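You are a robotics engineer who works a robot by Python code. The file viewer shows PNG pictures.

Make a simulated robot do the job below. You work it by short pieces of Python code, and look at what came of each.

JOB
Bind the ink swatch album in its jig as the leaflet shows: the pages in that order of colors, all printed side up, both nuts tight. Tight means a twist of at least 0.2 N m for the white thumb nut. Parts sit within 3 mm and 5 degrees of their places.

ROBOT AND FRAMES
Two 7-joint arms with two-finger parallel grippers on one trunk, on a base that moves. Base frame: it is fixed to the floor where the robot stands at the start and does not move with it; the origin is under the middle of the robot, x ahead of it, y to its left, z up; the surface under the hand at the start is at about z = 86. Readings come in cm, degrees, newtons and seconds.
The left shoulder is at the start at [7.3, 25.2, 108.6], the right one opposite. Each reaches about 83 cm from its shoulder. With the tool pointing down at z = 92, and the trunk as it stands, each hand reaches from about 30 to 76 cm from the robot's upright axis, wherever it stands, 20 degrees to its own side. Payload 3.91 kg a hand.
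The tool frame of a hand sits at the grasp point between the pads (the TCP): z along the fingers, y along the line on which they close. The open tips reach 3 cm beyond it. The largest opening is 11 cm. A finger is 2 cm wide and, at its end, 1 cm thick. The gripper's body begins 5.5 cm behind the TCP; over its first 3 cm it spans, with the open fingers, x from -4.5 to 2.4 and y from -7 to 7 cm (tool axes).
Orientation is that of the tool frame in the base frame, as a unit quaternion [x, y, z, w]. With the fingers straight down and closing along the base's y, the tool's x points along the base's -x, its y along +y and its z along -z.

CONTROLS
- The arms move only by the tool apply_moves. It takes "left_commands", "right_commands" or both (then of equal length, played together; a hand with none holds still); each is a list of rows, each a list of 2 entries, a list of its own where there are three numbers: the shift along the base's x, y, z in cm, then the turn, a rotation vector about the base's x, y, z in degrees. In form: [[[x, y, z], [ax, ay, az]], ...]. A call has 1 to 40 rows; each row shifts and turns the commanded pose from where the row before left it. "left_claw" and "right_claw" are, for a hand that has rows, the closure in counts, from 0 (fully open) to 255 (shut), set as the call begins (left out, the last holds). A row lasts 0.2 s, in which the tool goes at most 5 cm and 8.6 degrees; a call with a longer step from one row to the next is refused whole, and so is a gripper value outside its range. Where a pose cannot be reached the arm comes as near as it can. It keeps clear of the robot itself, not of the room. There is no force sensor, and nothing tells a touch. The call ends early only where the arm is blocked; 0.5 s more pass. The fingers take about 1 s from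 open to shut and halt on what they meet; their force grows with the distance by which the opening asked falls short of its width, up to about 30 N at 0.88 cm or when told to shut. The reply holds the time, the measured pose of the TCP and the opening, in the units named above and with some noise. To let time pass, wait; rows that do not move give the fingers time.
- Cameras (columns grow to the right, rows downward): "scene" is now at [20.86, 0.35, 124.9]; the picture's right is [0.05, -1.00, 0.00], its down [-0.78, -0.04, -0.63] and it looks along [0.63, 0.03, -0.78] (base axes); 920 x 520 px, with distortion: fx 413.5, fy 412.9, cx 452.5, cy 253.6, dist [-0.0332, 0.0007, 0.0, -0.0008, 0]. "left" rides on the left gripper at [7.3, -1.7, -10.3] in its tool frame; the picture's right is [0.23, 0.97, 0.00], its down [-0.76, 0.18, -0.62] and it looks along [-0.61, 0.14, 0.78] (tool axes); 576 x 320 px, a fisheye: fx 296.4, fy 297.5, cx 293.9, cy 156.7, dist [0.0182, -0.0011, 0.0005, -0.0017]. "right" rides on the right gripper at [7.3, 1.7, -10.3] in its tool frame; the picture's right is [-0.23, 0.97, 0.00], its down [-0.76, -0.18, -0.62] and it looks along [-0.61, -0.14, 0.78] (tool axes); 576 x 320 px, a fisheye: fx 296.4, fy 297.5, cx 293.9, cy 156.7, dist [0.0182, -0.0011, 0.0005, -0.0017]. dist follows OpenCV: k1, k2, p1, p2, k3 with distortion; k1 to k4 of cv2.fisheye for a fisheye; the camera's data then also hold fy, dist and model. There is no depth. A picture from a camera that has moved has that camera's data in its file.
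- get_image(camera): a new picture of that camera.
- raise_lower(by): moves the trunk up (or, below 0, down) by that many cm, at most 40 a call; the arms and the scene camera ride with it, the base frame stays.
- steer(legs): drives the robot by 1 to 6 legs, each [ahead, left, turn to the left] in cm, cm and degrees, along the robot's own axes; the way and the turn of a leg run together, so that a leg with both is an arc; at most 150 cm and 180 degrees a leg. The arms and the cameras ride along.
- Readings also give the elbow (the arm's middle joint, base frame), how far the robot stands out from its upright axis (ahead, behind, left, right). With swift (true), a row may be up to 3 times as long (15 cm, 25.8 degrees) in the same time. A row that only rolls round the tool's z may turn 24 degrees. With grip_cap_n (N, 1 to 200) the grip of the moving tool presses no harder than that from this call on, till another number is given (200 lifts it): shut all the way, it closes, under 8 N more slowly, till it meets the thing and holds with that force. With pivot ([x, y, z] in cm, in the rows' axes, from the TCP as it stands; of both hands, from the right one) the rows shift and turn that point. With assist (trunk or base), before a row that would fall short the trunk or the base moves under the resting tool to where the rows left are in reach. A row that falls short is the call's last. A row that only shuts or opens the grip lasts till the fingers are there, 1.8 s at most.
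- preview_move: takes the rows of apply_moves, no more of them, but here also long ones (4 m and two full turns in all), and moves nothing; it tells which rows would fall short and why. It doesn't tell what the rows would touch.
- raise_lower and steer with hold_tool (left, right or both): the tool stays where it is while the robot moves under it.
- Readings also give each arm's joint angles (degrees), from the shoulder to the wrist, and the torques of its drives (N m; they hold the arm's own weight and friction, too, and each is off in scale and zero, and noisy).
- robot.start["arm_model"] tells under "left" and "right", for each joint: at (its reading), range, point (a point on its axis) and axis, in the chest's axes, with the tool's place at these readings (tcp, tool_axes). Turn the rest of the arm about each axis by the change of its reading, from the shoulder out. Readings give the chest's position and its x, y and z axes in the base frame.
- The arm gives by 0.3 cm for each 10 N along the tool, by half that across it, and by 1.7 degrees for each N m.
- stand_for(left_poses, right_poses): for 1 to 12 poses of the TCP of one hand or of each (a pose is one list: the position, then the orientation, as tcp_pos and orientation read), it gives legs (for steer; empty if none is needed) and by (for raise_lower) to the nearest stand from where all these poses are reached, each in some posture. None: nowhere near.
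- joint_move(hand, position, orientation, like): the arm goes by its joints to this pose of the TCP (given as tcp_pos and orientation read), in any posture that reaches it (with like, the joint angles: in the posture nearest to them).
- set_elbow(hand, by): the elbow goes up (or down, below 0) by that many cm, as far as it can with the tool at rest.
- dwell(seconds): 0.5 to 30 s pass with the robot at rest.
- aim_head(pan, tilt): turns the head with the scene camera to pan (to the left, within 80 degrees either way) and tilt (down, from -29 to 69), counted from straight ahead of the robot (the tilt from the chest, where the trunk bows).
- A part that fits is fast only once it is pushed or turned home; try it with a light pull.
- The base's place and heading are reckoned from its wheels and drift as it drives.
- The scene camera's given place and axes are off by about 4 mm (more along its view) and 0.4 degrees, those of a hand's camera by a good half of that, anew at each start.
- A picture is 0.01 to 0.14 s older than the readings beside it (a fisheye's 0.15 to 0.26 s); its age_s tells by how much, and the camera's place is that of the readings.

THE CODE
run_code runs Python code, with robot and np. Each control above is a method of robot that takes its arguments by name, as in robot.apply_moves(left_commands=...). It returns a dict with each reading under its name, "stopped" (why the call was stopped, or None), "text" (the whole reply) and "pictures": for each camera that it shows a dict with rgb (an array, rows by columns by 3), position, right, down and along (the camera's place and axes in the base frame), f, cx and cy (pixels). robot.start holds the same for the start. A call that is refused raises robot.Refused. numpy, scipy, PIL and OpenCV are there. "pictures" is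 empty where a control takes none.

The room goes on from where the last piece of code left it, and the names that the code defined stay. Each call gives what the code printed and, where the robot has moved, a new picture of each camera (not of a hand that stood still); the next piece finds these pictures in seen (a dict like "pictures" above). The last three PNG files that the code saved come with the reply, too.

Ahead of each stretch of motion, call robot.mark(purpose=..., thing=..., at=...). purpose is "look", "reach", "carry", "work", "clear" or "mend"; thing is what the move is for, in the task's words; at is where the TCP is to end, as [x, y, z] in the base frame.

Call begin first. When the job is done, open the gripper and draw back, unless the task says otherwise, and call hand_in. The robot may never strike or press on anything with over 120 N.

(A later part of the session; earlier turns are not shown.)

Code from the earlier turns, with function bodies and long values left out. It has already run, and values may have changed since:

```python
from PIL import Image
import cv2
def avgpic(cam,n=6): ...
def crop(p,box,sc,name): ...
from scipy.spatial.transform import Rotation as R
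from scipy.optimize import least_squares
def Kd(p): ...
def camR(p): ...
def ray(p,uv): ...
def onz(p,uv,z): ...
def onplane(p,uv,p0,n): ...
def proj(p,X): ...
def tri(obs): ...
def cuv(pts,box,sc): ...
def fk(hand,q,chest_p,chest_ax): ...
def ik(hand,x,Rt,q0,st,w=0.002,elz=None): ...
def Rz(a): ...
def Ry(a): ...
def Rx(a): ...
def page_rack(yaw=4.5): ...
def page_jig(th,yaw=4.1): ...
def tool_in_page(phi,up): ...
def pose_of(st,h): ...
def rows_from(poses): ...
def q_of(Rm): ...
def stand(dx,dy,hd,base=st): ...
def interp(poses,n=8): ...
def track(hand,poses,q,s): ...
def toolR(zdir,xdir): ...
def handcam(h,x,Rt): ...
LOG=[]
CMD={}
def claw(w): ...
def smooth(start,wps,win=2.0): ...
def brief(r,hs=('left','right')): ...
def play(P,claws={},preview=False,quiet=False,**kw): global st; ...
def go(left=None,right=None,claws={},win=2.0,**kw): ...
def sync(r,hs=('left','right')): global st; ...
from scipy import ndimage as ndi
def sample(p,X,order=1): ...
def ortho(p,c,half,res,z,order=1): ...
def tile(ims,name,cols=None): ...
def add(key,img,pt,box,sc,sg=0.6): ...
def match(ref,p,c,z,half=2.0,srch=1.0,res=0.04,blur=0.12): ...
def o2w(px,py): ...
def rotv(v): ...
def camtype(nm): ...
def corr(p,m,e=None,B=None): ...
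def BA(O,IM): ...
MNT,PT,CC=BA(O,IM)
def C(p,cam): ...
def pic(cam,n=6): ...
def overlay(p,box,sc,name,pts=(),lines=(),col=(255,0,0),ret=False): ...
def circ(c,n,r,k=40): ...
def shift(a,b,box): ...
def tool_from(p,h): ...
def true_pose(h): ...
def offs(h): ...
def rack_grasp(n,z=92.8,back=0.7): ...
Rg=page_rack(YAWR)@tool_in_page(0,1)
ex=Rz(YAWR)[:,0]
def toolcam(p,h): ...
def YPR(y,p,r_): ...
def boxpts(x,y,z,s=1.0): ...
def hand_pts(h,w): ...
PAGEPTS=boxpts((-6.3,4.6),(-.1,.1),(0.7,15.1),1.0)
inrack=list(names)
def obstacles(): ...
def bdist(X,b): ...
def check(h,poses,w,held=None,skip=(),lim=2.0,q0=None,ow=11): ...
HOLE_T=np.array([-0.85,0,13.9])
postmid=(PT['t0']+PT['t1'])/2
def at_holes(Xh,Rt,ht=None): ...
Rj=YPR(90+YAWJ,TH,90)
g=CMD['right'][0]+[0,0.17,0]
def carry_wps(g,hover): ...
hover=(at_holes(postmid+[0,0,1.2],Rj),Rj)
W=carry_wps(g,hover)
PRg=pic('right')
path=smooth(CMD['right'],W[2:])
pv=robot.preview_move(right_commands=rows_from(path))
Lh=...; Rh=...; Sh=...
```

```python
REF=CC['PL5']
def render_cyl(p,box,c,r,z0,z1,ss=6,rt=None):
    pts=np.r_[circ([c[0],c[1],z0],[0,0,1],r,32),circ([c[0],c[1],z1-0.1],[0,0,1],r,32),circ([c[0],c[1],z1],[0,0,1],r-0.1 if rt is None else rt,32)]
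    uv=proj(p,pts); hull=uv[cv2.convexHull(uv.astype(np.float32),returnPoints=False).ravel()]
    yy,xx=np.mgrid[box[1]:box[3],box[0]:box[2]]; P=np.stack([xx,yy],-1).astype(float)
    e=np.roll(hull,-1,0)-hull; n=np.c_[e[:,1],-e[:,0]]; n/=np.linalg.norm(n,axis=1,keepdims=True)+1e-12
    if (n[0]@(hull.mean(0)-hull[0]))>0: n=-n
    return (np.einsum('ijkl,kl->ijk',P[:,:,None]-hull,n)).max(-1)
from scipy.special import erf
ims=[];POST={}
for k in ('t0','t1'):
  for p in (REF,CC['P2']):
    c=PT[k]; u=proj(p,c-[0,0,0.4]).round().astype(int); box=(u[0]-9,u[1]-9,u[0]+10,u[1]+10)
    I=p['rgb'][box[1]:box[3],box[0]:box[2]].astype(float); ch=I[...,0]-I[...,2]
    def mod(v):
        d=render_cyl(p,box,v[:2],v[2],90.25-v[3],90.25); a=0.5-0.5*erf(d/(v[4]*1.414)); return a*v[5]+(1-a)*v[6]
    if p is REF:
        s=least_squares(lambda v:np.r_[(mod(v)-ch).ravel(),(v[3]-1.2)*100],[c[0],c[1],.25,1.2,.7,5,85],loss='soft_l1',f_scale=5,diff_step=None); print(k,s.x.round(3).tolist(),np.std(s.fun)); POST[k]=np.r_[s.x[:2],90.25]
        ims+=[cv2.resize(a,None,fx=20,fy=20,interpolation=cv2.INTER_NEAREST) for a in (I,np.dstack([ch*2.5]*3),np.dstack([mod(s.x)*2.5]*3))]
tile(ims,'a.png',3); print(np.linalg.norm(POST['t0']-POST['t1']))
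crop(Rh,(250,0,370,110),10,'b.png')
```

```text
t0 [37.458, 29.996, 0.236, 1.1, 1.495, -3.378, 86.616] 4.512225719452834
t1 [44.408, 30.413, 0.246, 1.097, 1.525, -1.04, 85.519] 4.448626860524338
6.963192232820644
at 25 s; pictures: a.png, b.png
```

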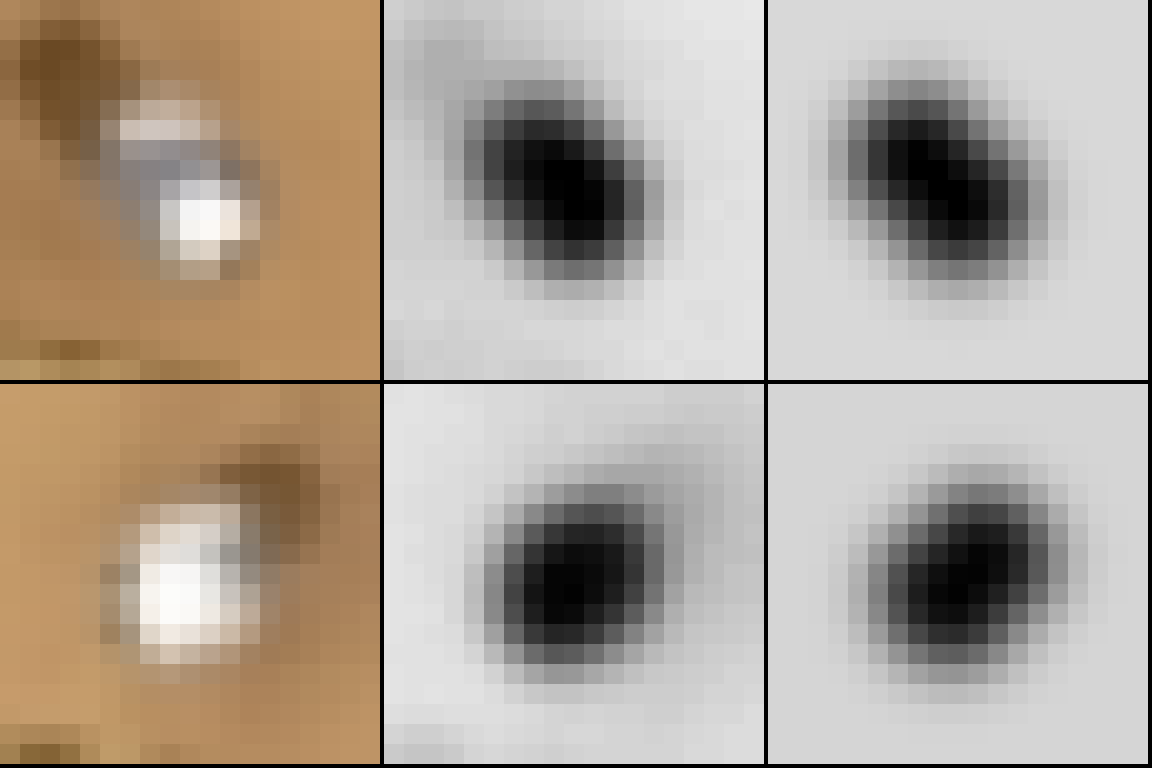

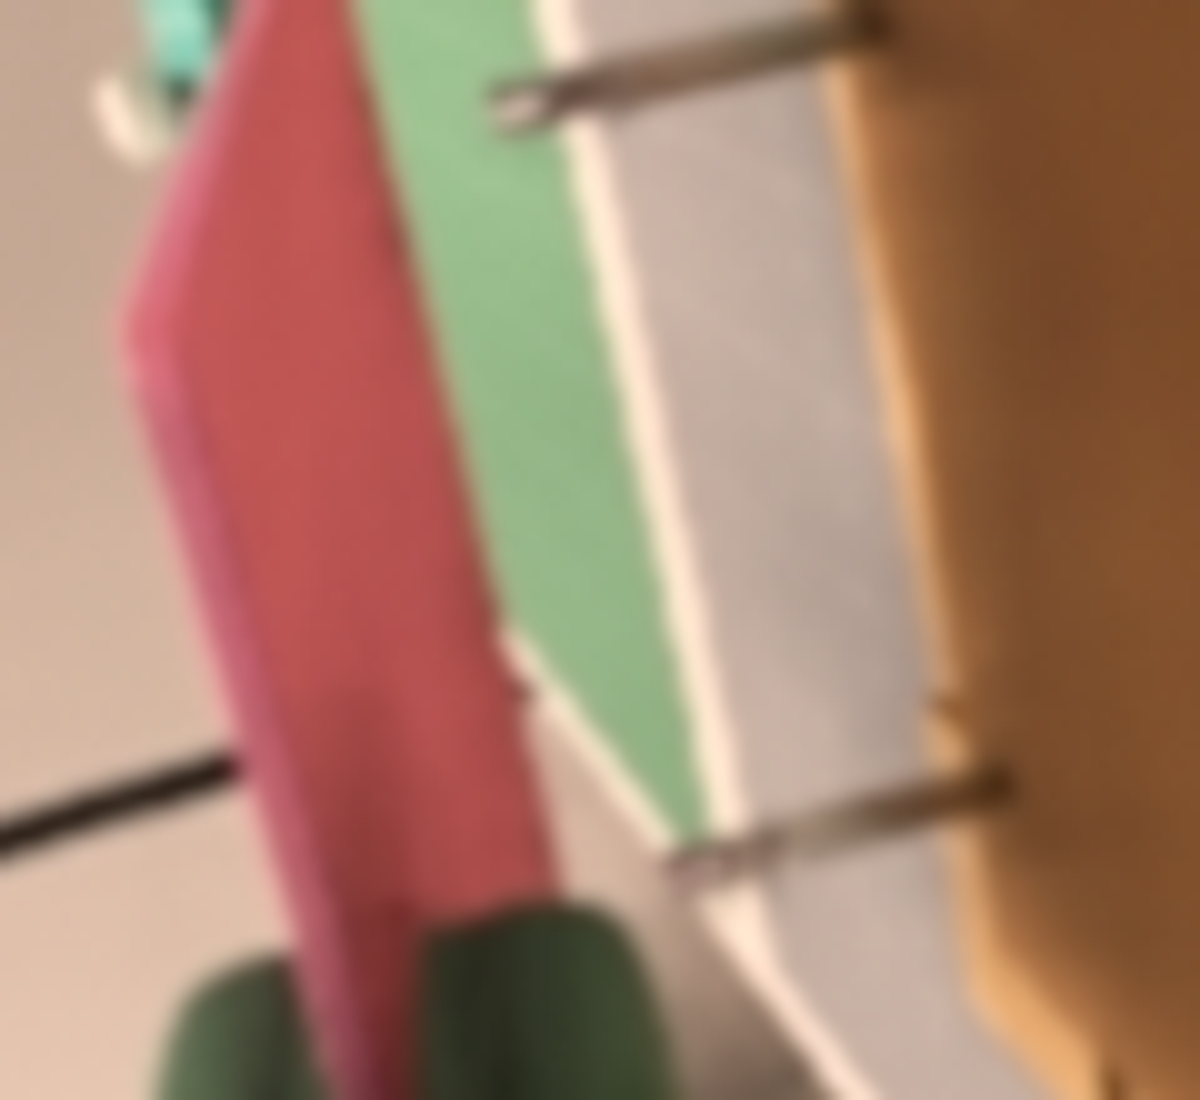

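```python
def bp(rgb):
    g=cv2.cvtColor(rgb,cv2.COLOR_RGB2GRAY).astype(np.float32); g=np.log(g+20)
    return cv2.GaussianBlur(g,(0,0),0.9)-cv2.GaussianBlur(g,(0,0),2.5)
mk=np.zeros((320,576),np.uint8)
cv2.fillPoly(mk,[np.int32([(70,6),(192,6),(190,66),(160,66),(150,76),(108,76),(100,88),(70,88)]),np.int32([(195,110),(360,142),(372,112),(398,112),(382,145),(386,165),(372,214),(140,176),(158,176),(194,118)]),np.int32([(408,6),(445,6),(424,112),(374,112)])],1)
vv,uu=np.nonzero(mk); REFUV=np.c_[uu,vv].astype(float); REFX=onz(REF,REFUV,86.1); REFB=bp(REF['rgb'])[vv,uu]
def register(p,verbose=True):
    B=bp(p['rgb']); base=dict(p); co=ndi.spline_filter(B,3)
    def cam(v): return corr(base,np.zeros(6),v)
    def ph(v,B=co):
        uv=proj(cam(v),REFX); return ndi.map_coordinates(B,[uv[:,1],uv[:,0]],order=3,prefilter=False,mode='nearest')-REFB
    best=min(((np.abs(ph(np.r_[a,b,0,0,0,0])).mean(),a,b) for a in np.arange(-.3,.31,.1) for b in np.arange(-.3,.31,.1)))
    s=least_squares(lambda v:np.r_[ph(v)/0.004*0.2,v/np.array([.15,.15,.15,.2,.2,.2])],np.r_[best[1],best[2],0,0,0,0],loss='soft_l1',f_scale=0.3,x_scale=0.1)
    if verbose: print('reg',s.x.round(3).tolist(),'res %.4f of %.4f'%(np.abs(ph(s.x)).mean(),np.abs(REFB).mean()))
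    return cam(s.x)
def find_hole(p,u0,rad=4.4,srch=7):
    im=p['rgb'].astype(np.float32); u0=np.round(u0).astype(int); n=srch+9
    box=(u0[0]-n,u0[1]-n); I=im[box[1]:box[1]+2*n+1,box[0]:box[0]+2*n+1]
    bg=np.median(I.reshape(-1,3),0); D=np.linalg.norm(I-bg,axis=-1)
    yy,xx=np.mgrid[-8:9,-8:9]; rr=np.hypot(xx,yy); T=(rr<=rad).astype(np.float32)
    m=cv2.matchTemplate(np.minimum(D,70),T,cv2.TM_CCOEFF_NORMED); i,j=np.unravel_index(m.argmax(),m.shape); c=np.array([box[0]+j+8,box[1]+i+8.])
    ang=np.linspace(0,2*np.pi,48,endpoint=False); dirs=np.c_[np.cos(ang),np.sin(ang)]; rs=np.arange(rad-2.2,rad+3.01,0.1)
    co=[ndi.spline_filter(im[...,k],3) for k in range(3)]
    for it in range(3):
        P=c+dirs[:,None]*rs[None,:,None]; V=np.stack([ndi.map_coordinates(co[k],[P[...,1],P[...,0]],order=3,prefilter=False) for k in range(3)],-1)
        Y=V@[.3,.59,.11]; G=np.abs(np.gradient(Y,axis=1)); G=G*np.exp(-0.5*((rs-rad-0.2)/1.5)**2); k=G.argmax(1); E=c+dirs*rs[k][:,None]; wt=np.sqrt(G.max(1)/G.max())
        s=least_squares(lambda v:(np.linalg.norm(E-v[:2],axis=1)-v[2])*wt,[c[0],c[1],rad],loss='cauchy',f_scale=0.2); c=s.x[:2]
    return c,s.x[2],np.std(s.fun)
SP=np.linalg.norm(POST['t0']-POST['t1']); PM=(POST['t0']+POST['t1'])/2; PD=(POST['t1']-POST['t0'])/SP
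def measure(show=True,gap=0.8,uv=None):
    global Lh,Sh,Rh,Lr
    Lh=pic('left',8); Sh=pic('scene',4); Lr=register(Lh)
    H=[find_hole(Lr,proj(Lr,POST[k]+[0,0,gap])) for k in ('t0','t1')] if uv is None else [(u,0,0) for u in uv]
    print('holes',[(h[0].round(2).tolist(),round(h[1],2),round(h[2],2)) for h in H])
    uv=np.array([h[0] for h in H])
    z=least_squares(lambda z:np.linalg.norm(np.diff(onz(Lr,uv,z[0]),axis=0))-SP,[91]).x[0]; X=onz(Lr,uv,z)
    d=X[1]-X[0]; yaw=np.degrees(np.arctan2(PD[1],PD[0])-np.arctan2(d[1],d[0]))
    e=PM-X.mean(0); print('top face of page at holes is %.2f over the tips; need shift'%(z-90.25),e[:2].round(3).tolist(),'yaw %.2f'%yaw)
    if show:
        a=[overlay(Lr,tuple(int(v) for v in np.r_[u.round()-14,u.round()+14]),14,None,[x],[circ(x,[0,0,1],0.315),circ([*POST[k][:2],z],[0,0,1],0.25)],col=(0,255,0),ret=True) for u,x,k in zip(uv[::-1],X[::-1],('t1','t0'))]
        b=[overlay(Sh,tuple(int(v) for v in np.r_[proj(Sh,x).round()-14,proj(Sh,x).round()+14]),14,None,[x,POST[k]],[],col=(0,255,0),ret=True) for x,k in zip(X[::-1],('t1','t0'))]
        tile(a+b,'m.png',4)
    return e,yaw,X
e,yaw,X=measure(gap=1.2)
im=REF['rgb'].copy(); im[mk>0]=im[mk>0]*0.6+np.array([0,100,0]); tile([im,Lh['rgb']],'a.png')
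overlay(Rh,(250,0,370,110),8,'b.png',[POST['t0'],POST['t1'],X[0],X[1]],col=(0,0,255))
```

```text
reg [0.036, 0.11, -0.341, -0.102, -0.002, 0.095] res 0.0028 of 0.0075
holes [([328.25, 104.58], np.float64(4.17), np.float64(0.14)), ([231.28, 82.23], np.float64(4.38), np.float64(0.09))]
top face of page at holes is 1.30 over the tips; need shift [-0.296, 0.089] yaw 1.34
at 25 s; pictures: m.png, a.png, b.png
```

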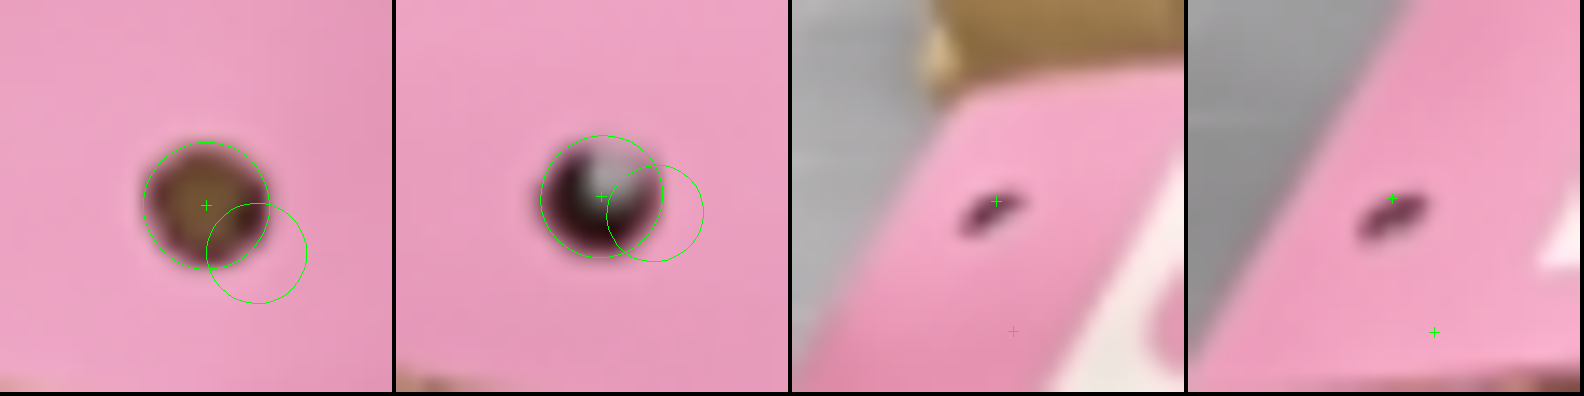

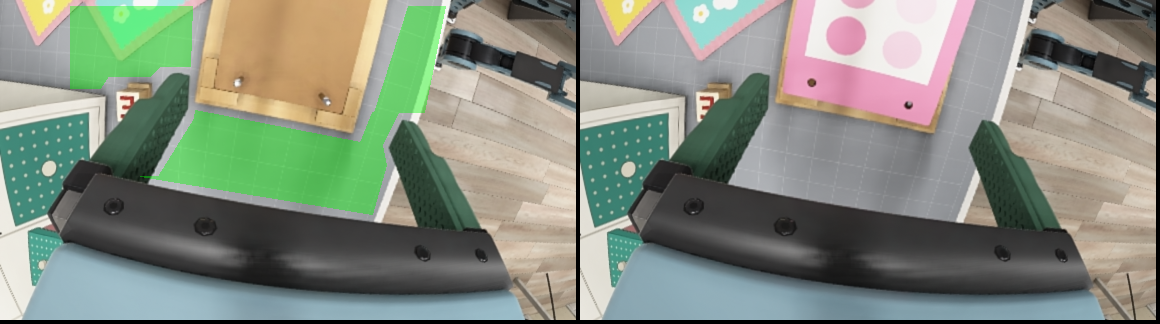

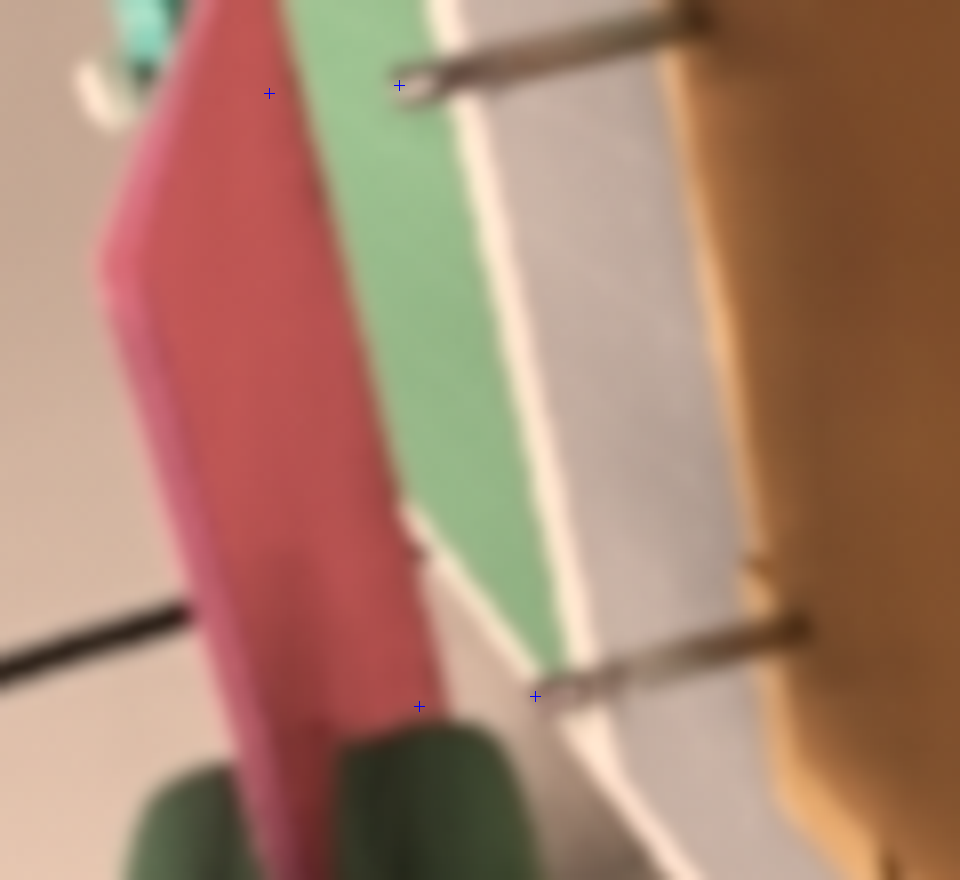

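```python
def corrected(e,yaw,X,dz):
    x,Rt=CMD['right']; c=X.mean(0); M=Rz(yaw)
    return c+M@(x-c)+np.array([e[0],e[1]+0.02,dz]),M@Rt
t=corrected(e,yaw,X,-0.8)
go(right=[(t[0],t[1],0.5,1)],win=1.5)
e,yaw,X=measure(gap=0.5)
overlay(pic('right'),(250,0,370,110),8,'b.png',[POST['t0'],POST['t1'],X[0],X[1]],col=(0,0,255))
```

```text
t 26.1 stopped None base [-13.87, 0.22, 0.2] chest [-8.56, 0.14, 109.87]
  right [42.52 16.87 93.5 ] w 0.09 err [-0.04  0.06 -0.01] [-0.02 -0.03 -0.24] 
    q [122.7, 3.6, -116.3, 65.4, 25.0, 35.7, -22.5] tq [19.2, -0.24, 8.07, -1.36, 0.72, 0.45, 0.12] elb [26.57, -24.5, 108.61]
   ["right joints allow a turn about the tool's z of: [210.0, -190.0]"]
reg [0.038, 0.091, -0.341, -0.107, -0.011, 0.082] res 0.0026 of 0.0075
holes [([329.56, 106.1], np.float64(4.06), np.float64(0.21)), ([235.88, 86.78], np.float64(4.27), np.float64(0.11))]
top face of page at holes is 0.52 over the tips; need shift [0.021, -0.169] yaw -0.04
at 26 s; pictures: scene, right, m.png, b.png
```

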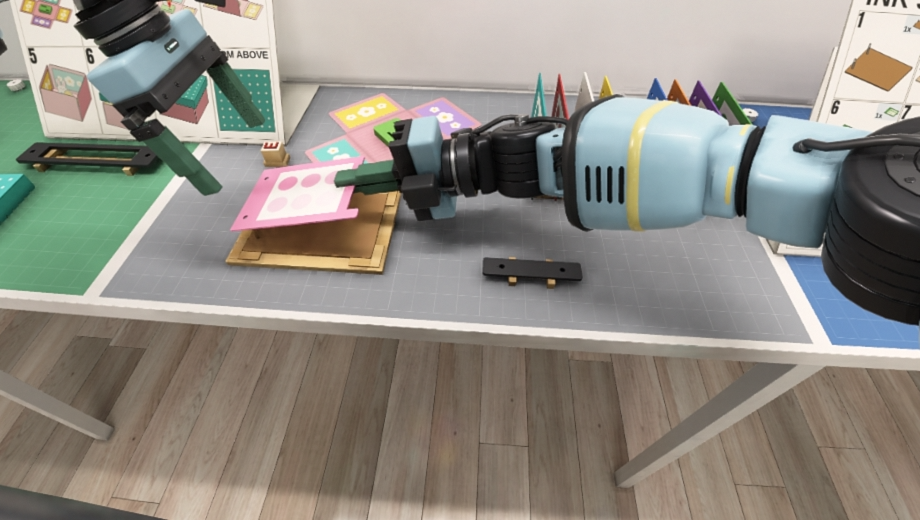

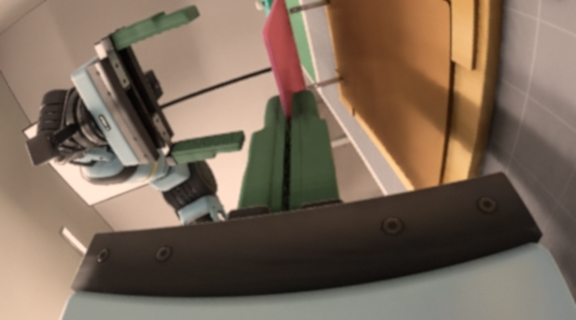

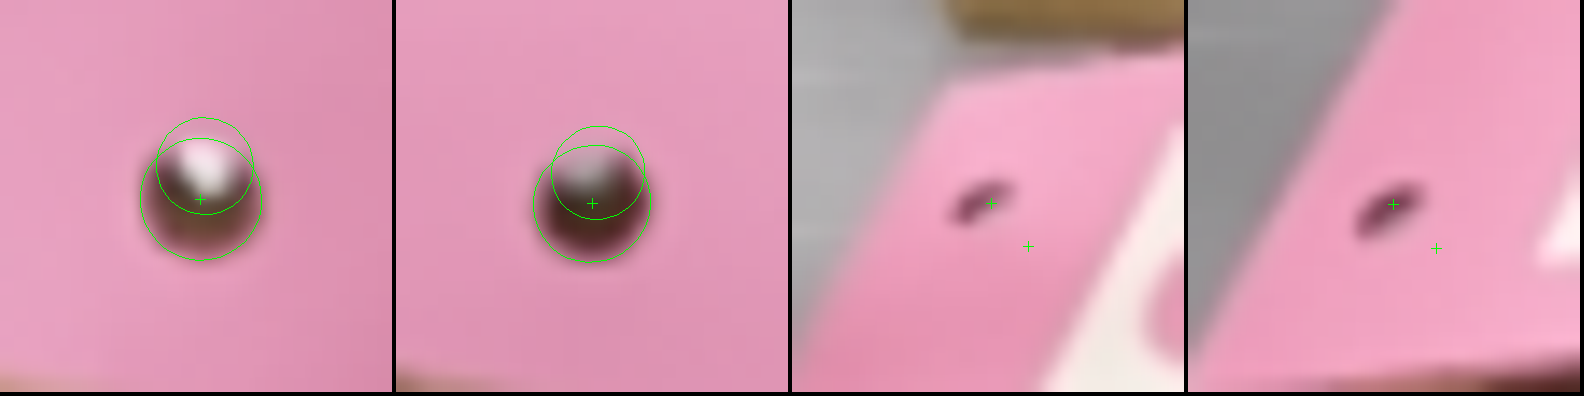

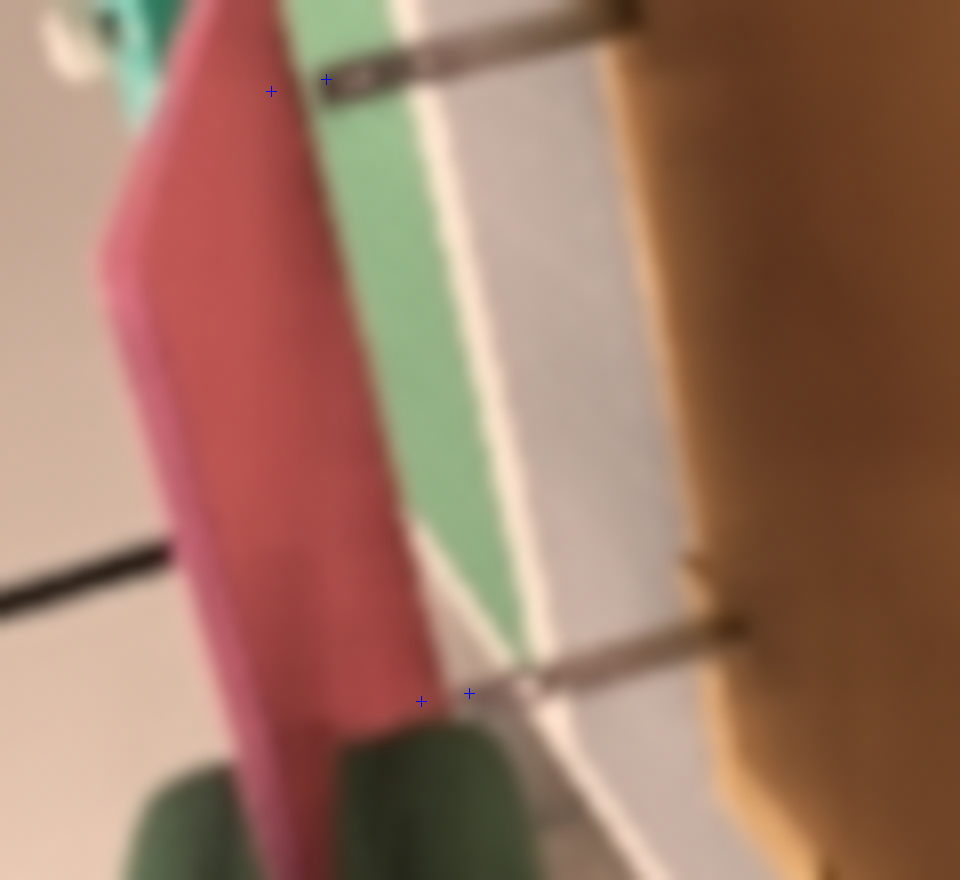

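```python
def pageT(v):  # x,y,z,yaw,pitch,roll -> origin, axes (a toward tabs, b along spine, n)
    return np.array(v[:3]),Rz(v[3])@Rx(-v[4])@Ry(v[5])@np.array([[0,-1,0],[1,0,0],[0,0,1.]]).T
def edge_pts(p,segs,v,srch,rgbw=None):
    o,M=pageT(v); im=p['rgb'].astype(np.float32); co=[ndi.spline_filter(im[...,k],3) for k in range(3)]; out=[]
    ts=np.arange(-srch-1,srch+1.01,0.1)
    for si,(A,B) in enumerate(segs):
        A=np.array(A,float);B=np.array(B,float); n=int(np.linalg.norm(B-A)/0.12); f=np.linspace(0,1,n)[:,None]
        Q=A+(B-A)*f; d=(B-A)/np.linalg.norm(B-A)
        uv=proj(p,o+Q@M[:,:2].T); uv2=proj(p,o+(Q+d*.05)@M[:,:2].T); t=uv2-uv; t/=np.linalg.norm(t,axis=1,keepdims=True); nn=np.c_[-t[:,1],t[:,0]]
        P=uv[:,None]+nn[:,None]*ts[None,:,None]
        V=np.stack([ndi.map_coordinates(co[k],[P[...,1],P[...,0]],order=3,prefilter=False,mode='nearest') for k in range(3)],-1)
        Y=V@[.3,.59,.11]; G=np.abs(Y[:,10:]-Y[:,:-10]); tt=ts[5:-5]
        G=ndi.uniform_filter1d(G,3,axis=0); k=G.argmax(1); ok=(G.max(1)>5)&(k>0)&(k<len(tt)-1)&(uv[:,1]>4)
        for i in np.nonzero(ok)[0]: out.append((si,*(uv[i]+nn[i]*tt[k[i]])))
    return np.array(out)
def to_page(p,uv,v):
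    o,M=pageT(v); return (onplane(p,uv,o,M[:,2]).reshape(-1,3)-o)@M
v0=np.r_[X.mean(0),np.degrees(np.arctan2(*(X[1]-X[0])[1::-1])),12,0]
segs=[((1.9,-4.2),(1.9,4.2)),((2.3,4.5),(8,4.5)),((2.3,-4.5),(8,-4.5)),((-1.0,-5),(-1.0,5)),((0,5.45),(7,5.45)),((0,-5.45),(7,-5.45))]
E=edge_pts(Lr,segs,v0,4)
for si in range(6):
    q=to_page(Lr,E[E[:,0]==si,1:],v0); j=0 if si in(0,3) else 1
    print(si,len(q),np.polyfit(q[:,1-j],q[:,j],1).round(4).tolist(),np.median(q[:,j]).round(3),np.std(q[:,j]).round(3))
# first hover picture, by hand-picked corners
Xa=onz(Lr,[[328.25,104.58],[231.28,82.23]],91.55); va=np.r_[Xa.mean(0),np.degrees(np.arctan2(*(Xa[1]-Xa[0])[1::-1])),12,0]
print(to_page(Lr,cuv([(355,390),(1216,598),(200,650),(1228,880),(405,578),(1082,735)],(174,0),7),va))
crop(Lh,(174,0,404,150),6,'a.png')
```

```text
0 70 [-0.0018, 1.766] 1.765 0.008
1 28 [-0.0011, 4.2876] 4.283 0.011
2 46 [-0.0018, -4.3074] -4.317 0.006
3 78 [0.0003, -1.1907] -1.191 0.014
4 45 [-0.0026, 5.4753] 5.464 0.015
5 58 [0.0085, -5.5807] -5.516 0.095
[[ 1.79  4.28  0.  ]
 [ 1.76 -4.33 -0.  ]
 [-1.19  5.43  0.  ]
 [-1.17 -5.48 -0.  ]
 [ 0.01  3.47 -0.  ]
 [-0.   -3.47  0.  ]]
at 26 s; pictures: a.png
```

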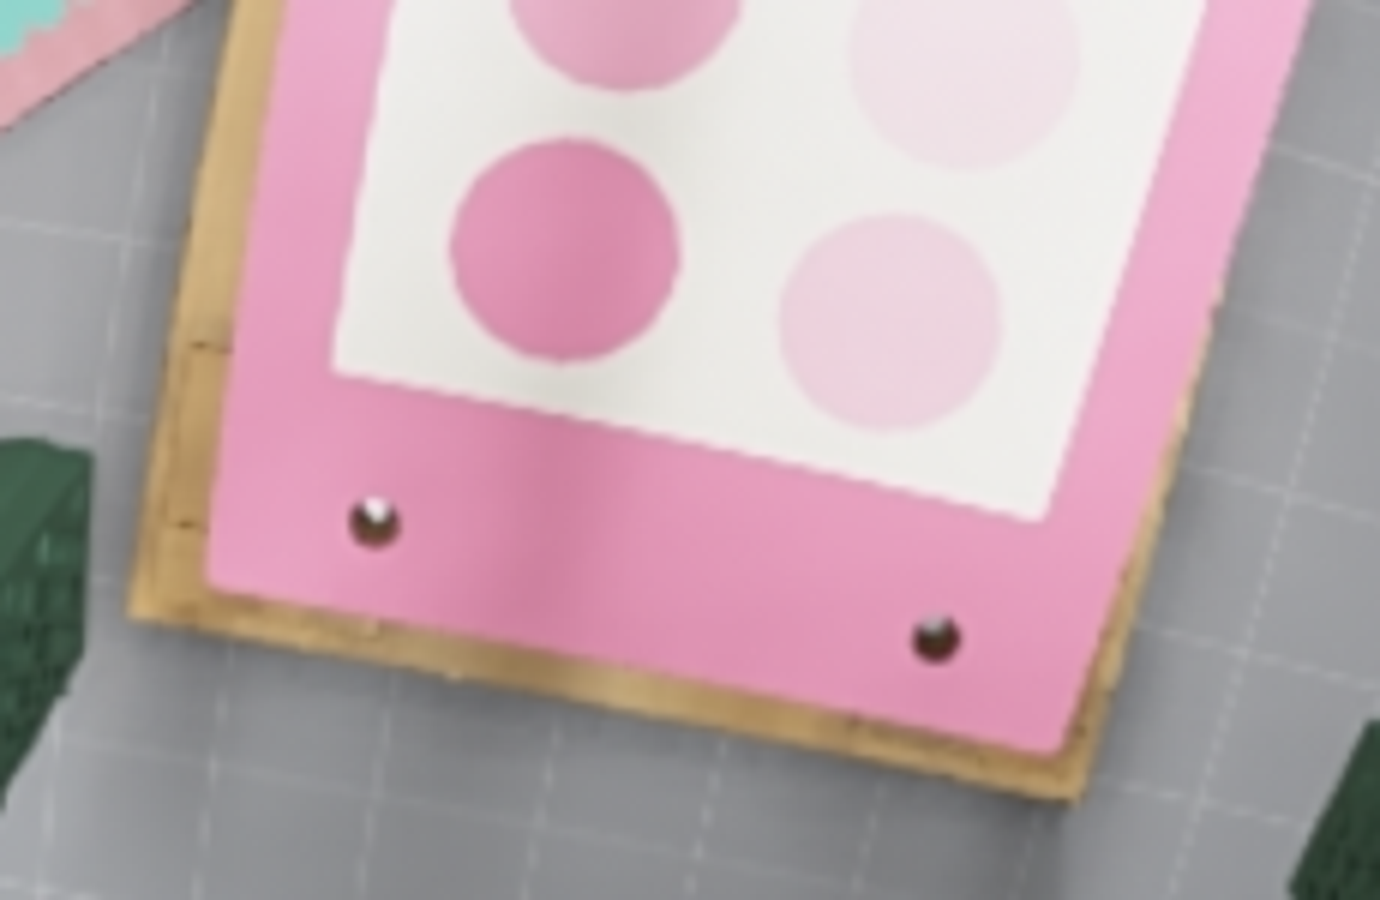

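```python
SEG_PAGE=[((1.77,-4.1),(1.77,4.1)),((2.0,4.3),(8,4.3)),((2.0,-4.3),(8,-4.3))]
def fit_page(p,v,segs=SEG_PAGE,pitch=12,srchs=(7,3,1.5),sp=1.0):
    v=np.array(v,float)
    for sr in srchs:
        E=edge_pts(p,segs,v,sr); si=E[:,0].astype(int)
        A=np.array([s[0] for s in segs])[si]; B=np.array([s[1] for s in segs])[si]; d=(B-A)/np.linalg.norm(B-A,axis=1,keepdims=True); nn=np.c_[-d[:,1],d[:,0]]
        f=lambda w:np.r_[((to_page(p,E[:,1:],w)[:,:2]-A)*nn).sum(1)/0.02,(w[4]-pitch)/0.3/sp,w[5]/0.2/sp]
        s=least_squares(f,v,loss='cauchy' if sr<5 else 'soft_l1',f_scale=1.5); v=s.x
    return v,np.median(np.abs(s.fun[:-2]))*0.02,np.bincount(si)
YAWP=np.degrees(np.arctan2(PD[1],PD[0]))
def measure2(gap=0.5,segs=SEG_PAGE,pitch=12,v0=None,sp=1.0,holes=True):
    global Lh,Sh,Rh,Lr,vP
    Lh=pic('left',8); Rh=pic('right',3); Lr=register(Lh)
    vP,res,cnt=fit_page(Lr,np.r_[PM+[0,0,gap],YAWP,pitch,0] if v0 is None else v0,segs,pitch,sp=sp)
    o,M=pageT(vP); X=np.array([o-M[:,1]*SP/2,o+M[:,1]*SP/2]); e=PM-o; yaw=YAWP-vP[3]
    print('top face over tips %.2f; need shift'%(-e[2]),e[:2].round(3).tolist(),'yaw %.2f'%yaw,'pitch %.1f roll %.1f res %.3f'%(vP[4],vP[5],res),cnt)
    if holes:
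        H=[find_hole(Lr,proj(Lr,x),srch=2) for x in X]; print('  holes in page frame',to_page(Lr,[h[0] for h in H],vP)[:,:2].round(3).tolist())
    a=[overlay(Lr,tuple(int(v) for v in np.r_[u.round()-12,u.round()+12]),14,None,[],[circ(x,M[:,2],0.315),circ([*POST[k][:2],max(x[2],90.25)],[0,0,1],0.25)],col=(0,255,0),ret=True) for u,x,k in zip(proj(Lr,X[::-1]),X[::-1],('t1','t0'))]
    a.append(overlay(Lr,(180,0,400,140),2.4,None,[],[np.array([o+M[:,:2]@s[0],o+M[:,:2]@(np.add(*s)/2),o+M[:,:2]@s[1]]) for s in segs],col=(0,255,0),ret=True))
    a.append(cv2.resize(Rh['rgb'][0:112,250:370],None,fx=3,fy=3,interpolation=cv2.INTER_CUBIC))
    h=max(i.shape[0] for i in a); Image.fromarray(np.concatenate([np.pad(i,((0,h-i.shape[0]),(0,4),(0,0))) for i in a],1)).save('m.png')
    return e,yaw,X
e,yaw,X=measure2()
t=corrected(e,yaw,X,-0.22)
go(right=[(t[0],t[1],0.3,1)],win=1.5)
e,yaw,X=measure2(0.3)
```

```text
reg [0.042, 0.094, -0.341, -0.114, -0.005, 0.083] res 0.0026 of 0.0075
top face over tips 0.52; need shift [0.039, -0.172] yaw -0.07 pitch 12.2 roll -0.1 res 0.007 [68 32 49]
  holes in page frame [[-0.002, -3.465], [0.007, 3.501]]
t 26.9 stopped None base [-13.87, 0.22, 0.2] chest [-8.56, 0.13, 109.87]
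  right [42.61 16.63 93.36] w 0.09 err [ 0.03 -0.03  0.07] [ 0.14 -0.02 -0.17] 
    q [122.5, 4.0, -116.3, 65.6, 24.9, 35.8, -22.6] tq [19.19, -0.12, 7.99, -1.46, 0.62, 0.51, 0.04] elb [26.8, -24.42, 108.54]
   ["right joints allow a turn about the tool's z of: [210.0, -190.0]"]
reg [0.047, 0.092, -0.338, -0.11, -0.003, 0.087] res 0.0026 of 0.0075
top face over tips 0.34; need shift [0.049, -0.127] yaw -0.18 pitch 12.2 roll -0.1 res 0.007 [68 32 49]
  holes in page frame [[0.013, -3.446], [-0.011, 3.492]]
at 27 s; pictures: scene, m.png
```

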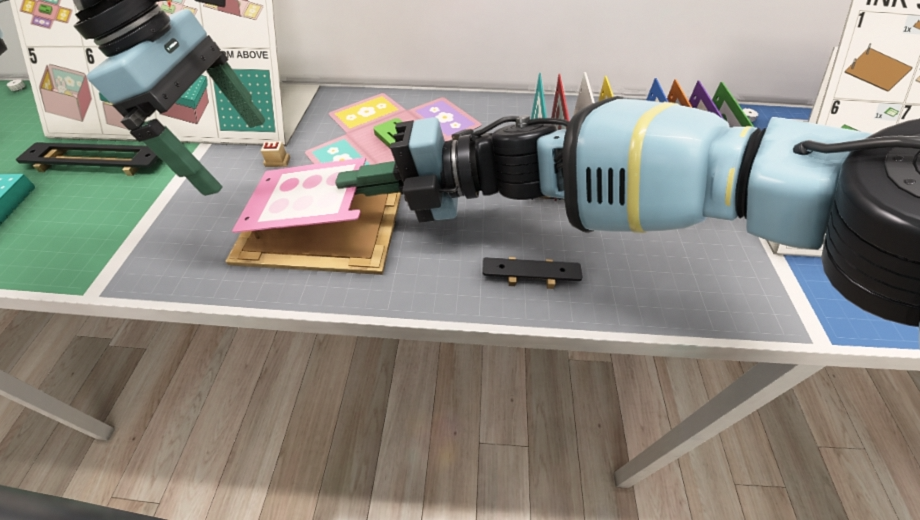

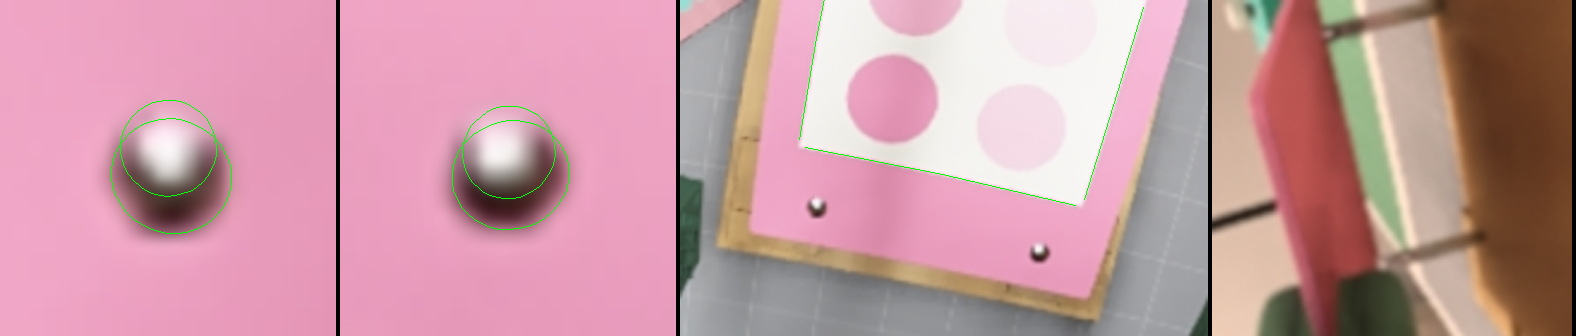

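```python
for s_ in LOG[-3:]:
    xx,RR,pts,axs=fk('right',s_['right_joint angles'],s_['chest position'],s_['chest axes']); print(s_['time_s'],xx+RR@HOLE_T,s_['right_joint angles'])
J=np.cross(axs,(xx+RR@HOLE_T)-pts).T*np.pi/180; print(J.round(3))
r=robot.dwell(seconds=1.0); st=r; brief(r,['right'])
e,yaw,X=measure2(0.3)
```

```text
25.0 [40.86 30.35 91.4 ] [124.0, 4.6, -116.2, 67.8, 25.7, 33.5, -22.3]
26.1 [40.64 30.55 90.72] [122.7, 3.6, -116.3, 65.4, 25.0, 35.7, -22.5]
26.9 [40.69 30.25 90.53] [122.5, 4.0, -116.3, 65.6, 24.9, 35.8, -22.6]
[[ 0.32  0.96 -0.01 -1.    0.12 -0.53 -0.  ]
 [ 0.   -0.82  0.35  0.22  0.08 -0.01  0.  ]
 [ 0.83  0.03  1.02 -0.11  0.31  0.22  0.01]]
t 27.9 stopped None base [-13.87, 0.22, 0.2] chest [-8.56, 0.13, 109.87]
  right [42.61 16.63 93.36] w 0.09 err [ 0.03 -0.03  0.07] [ 0.14 -0.02 -0.17] 
    q [122.5, 3.9, -116.3, 65.6, 24.9, 35.8, -22.6] tq [19.41, 0.38, 7.92, -1.2, 0.71, 0.38, 0.06] elb [26.8, -24.42, 108.54]
reg [0.051, 0.084, -0.337, -0.103, -0.003, 0.088] res 0.0026 of 0.0075
top face over tips 0.31; need shift [0.027, 0.016] yaw -0.10 pitch 12.1 roll -0.0 res 0.007 [68 30 48]
  holes in page frame [[0.004, -3.444], [-0.005, 3.5]]
at 28 s; pictures: scene, m.png
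```

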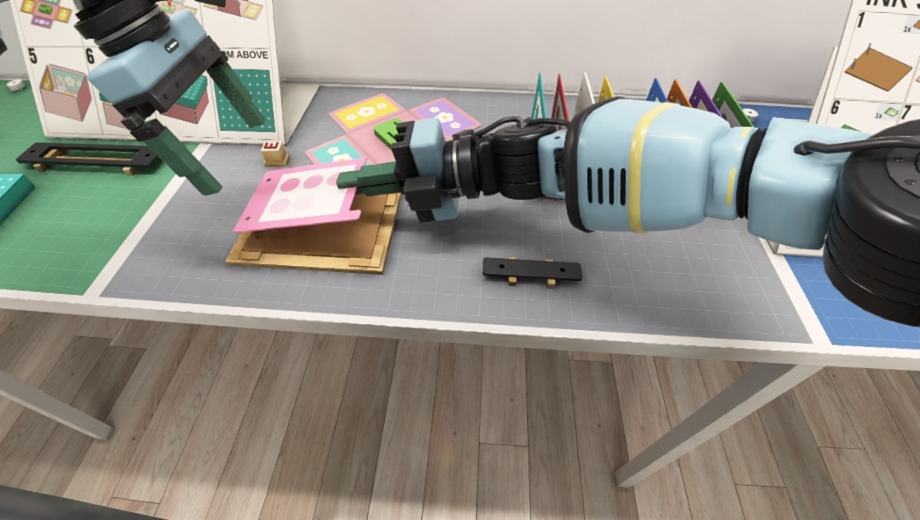

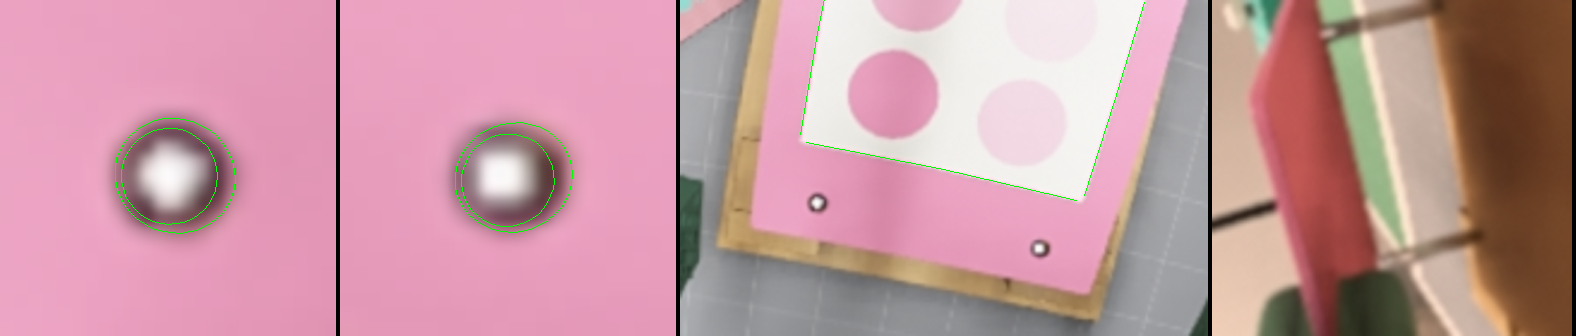

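```python
def settle(P,n=2): return {h:list(p)+[p[-1]]*n for h,p in P.items()}
def gos(left=None,right=None,claws={},win=2.0,n=2,**kw):
    P={h:smooth(CMD[h],w,win) for h,w in (('left',left),('right',right)) if w is not None}
    m=max(len(p) for p in P.values()); P={h:p+[p[-1]]*(m-len(p)) for h,p in P.items()}
    return play(settle(P,n),claws,**kw)
GOOD=corrected(e,yaw,X,0); print(GOOD[0],R.from_matrix(GOOD[1]@Rj.T).as_rotvec(degrees=True))
t=corrected(e*np.array([1,0,0]),0,X,-1.25)
gos(right=[(t[0]+[0,0,0.85],t[1],0.25,1),(t[0],t[1],0.45,1)],win=1.5)
e,yaw,X=measure2(-0.9,holes=False)
Sh=pic('scene'); crop(Sh,(200,100,620,290),4,'a.png')
```

```text
[42.58 16.69 93.29] [0.   0.   1.17]
t 29.6 stopped None base [-13.87, 0.22, 0.2] chest [-8.56, 0.14, 109.87]
  right [42.58 16.75 91.92] w 0.09 err [-0.03  0.07 -0.12] [ 0.05  0.07 -0.09] 
    q [120.8, 3.5, -116.2, 64.4, 24.3, 36.1, -23.5] tq [20.09, 0.32, 7.55, -1.03, 0.63, 0.4, 0.11] elb [26.9, -24.63, 107.4]
   ["right joints allow a turn about the tool's z of: [210.0, -190.0]"]
reg [0.062, 0.075, -0.345, -0.082, -0.005, 0.092] res 0.0026 of 0.0075
top face over tips -0.97; need shift [0.026, -0.003] yaw -0.15 pitch 12.0 roll -0.0 res 0.007 [68 32 49]
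at 30 s; pictures: scene, right, m.png, a.png
```

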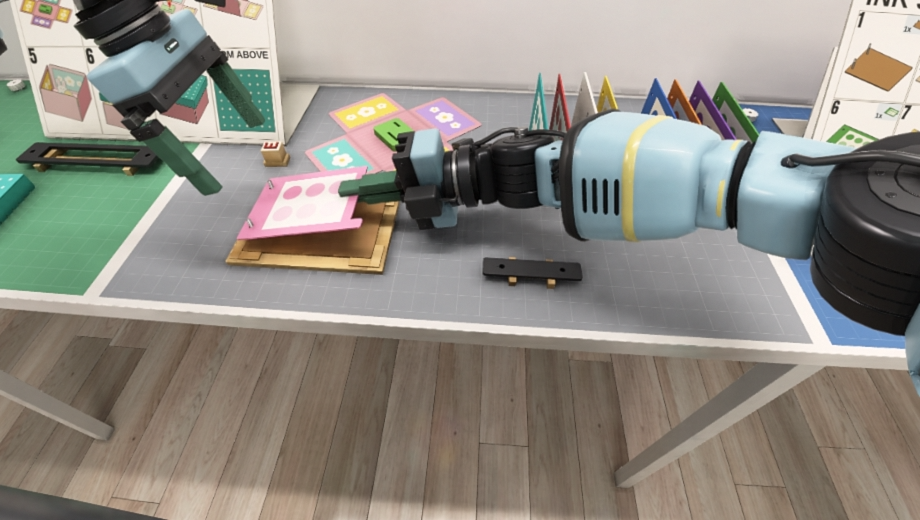

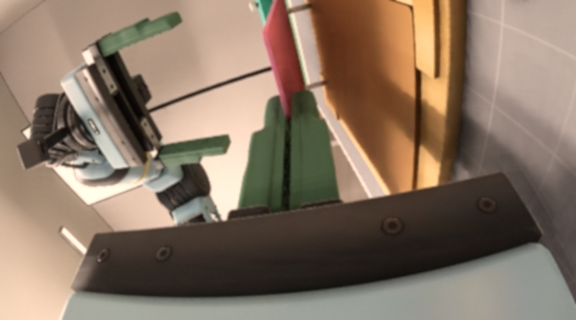

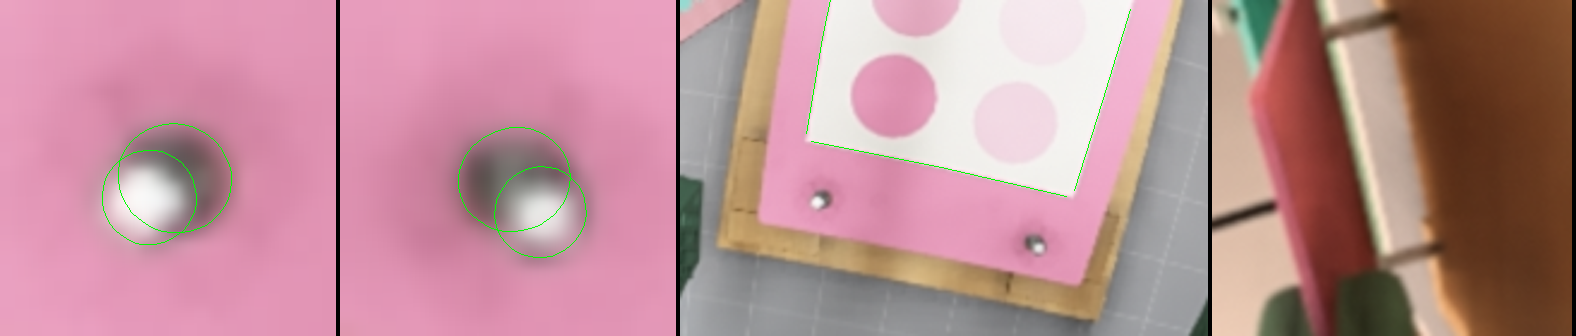

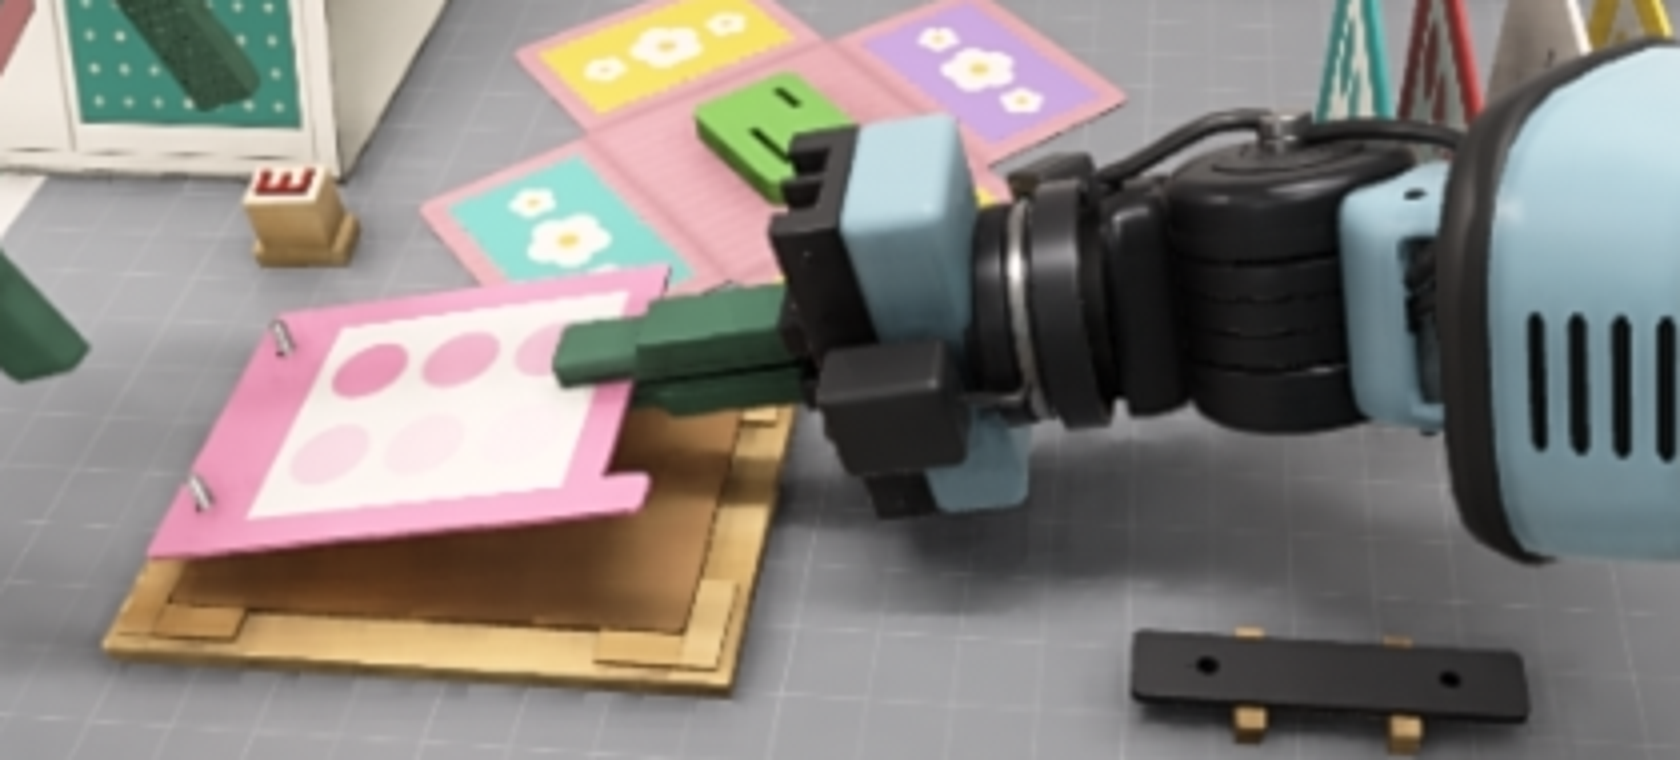

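```python
robot.mark(purpose="clear", thing="pink page", at=[41.5,12.5,93.0])
play({'right':[CMD['right']]*5},claws={'right':claw(5.2)})
Sh=pic('scene'); crop(Sh,(200,130,480,290),6,'a.png'); crop(pic('left'),(174,0,404,150),5,'b.png')
```

```text
t 31.0 stopped None base [-13.87, 0.22, 0.2] chest [-8.56, 0.13, 109.87]
  right [42.6  16.72 91.91] w 5.24 err [-0.01  0.04 -0.13] [-0.02 -0.03 -0.17] 
    q [120.8, 3.6, -116.3, 64.4, 24.3, 36.1, -23.5] tq [19.51, -0.25, 7.88, -1.05, 0.66, 0.48, 0.12] elb [26.85, -24.38, 107.47]
   ["right joints allow a turn about the tool's z of: [210.0, -190.0]"]
at 31 s; pictures: scene, right, a.png, b.png
```

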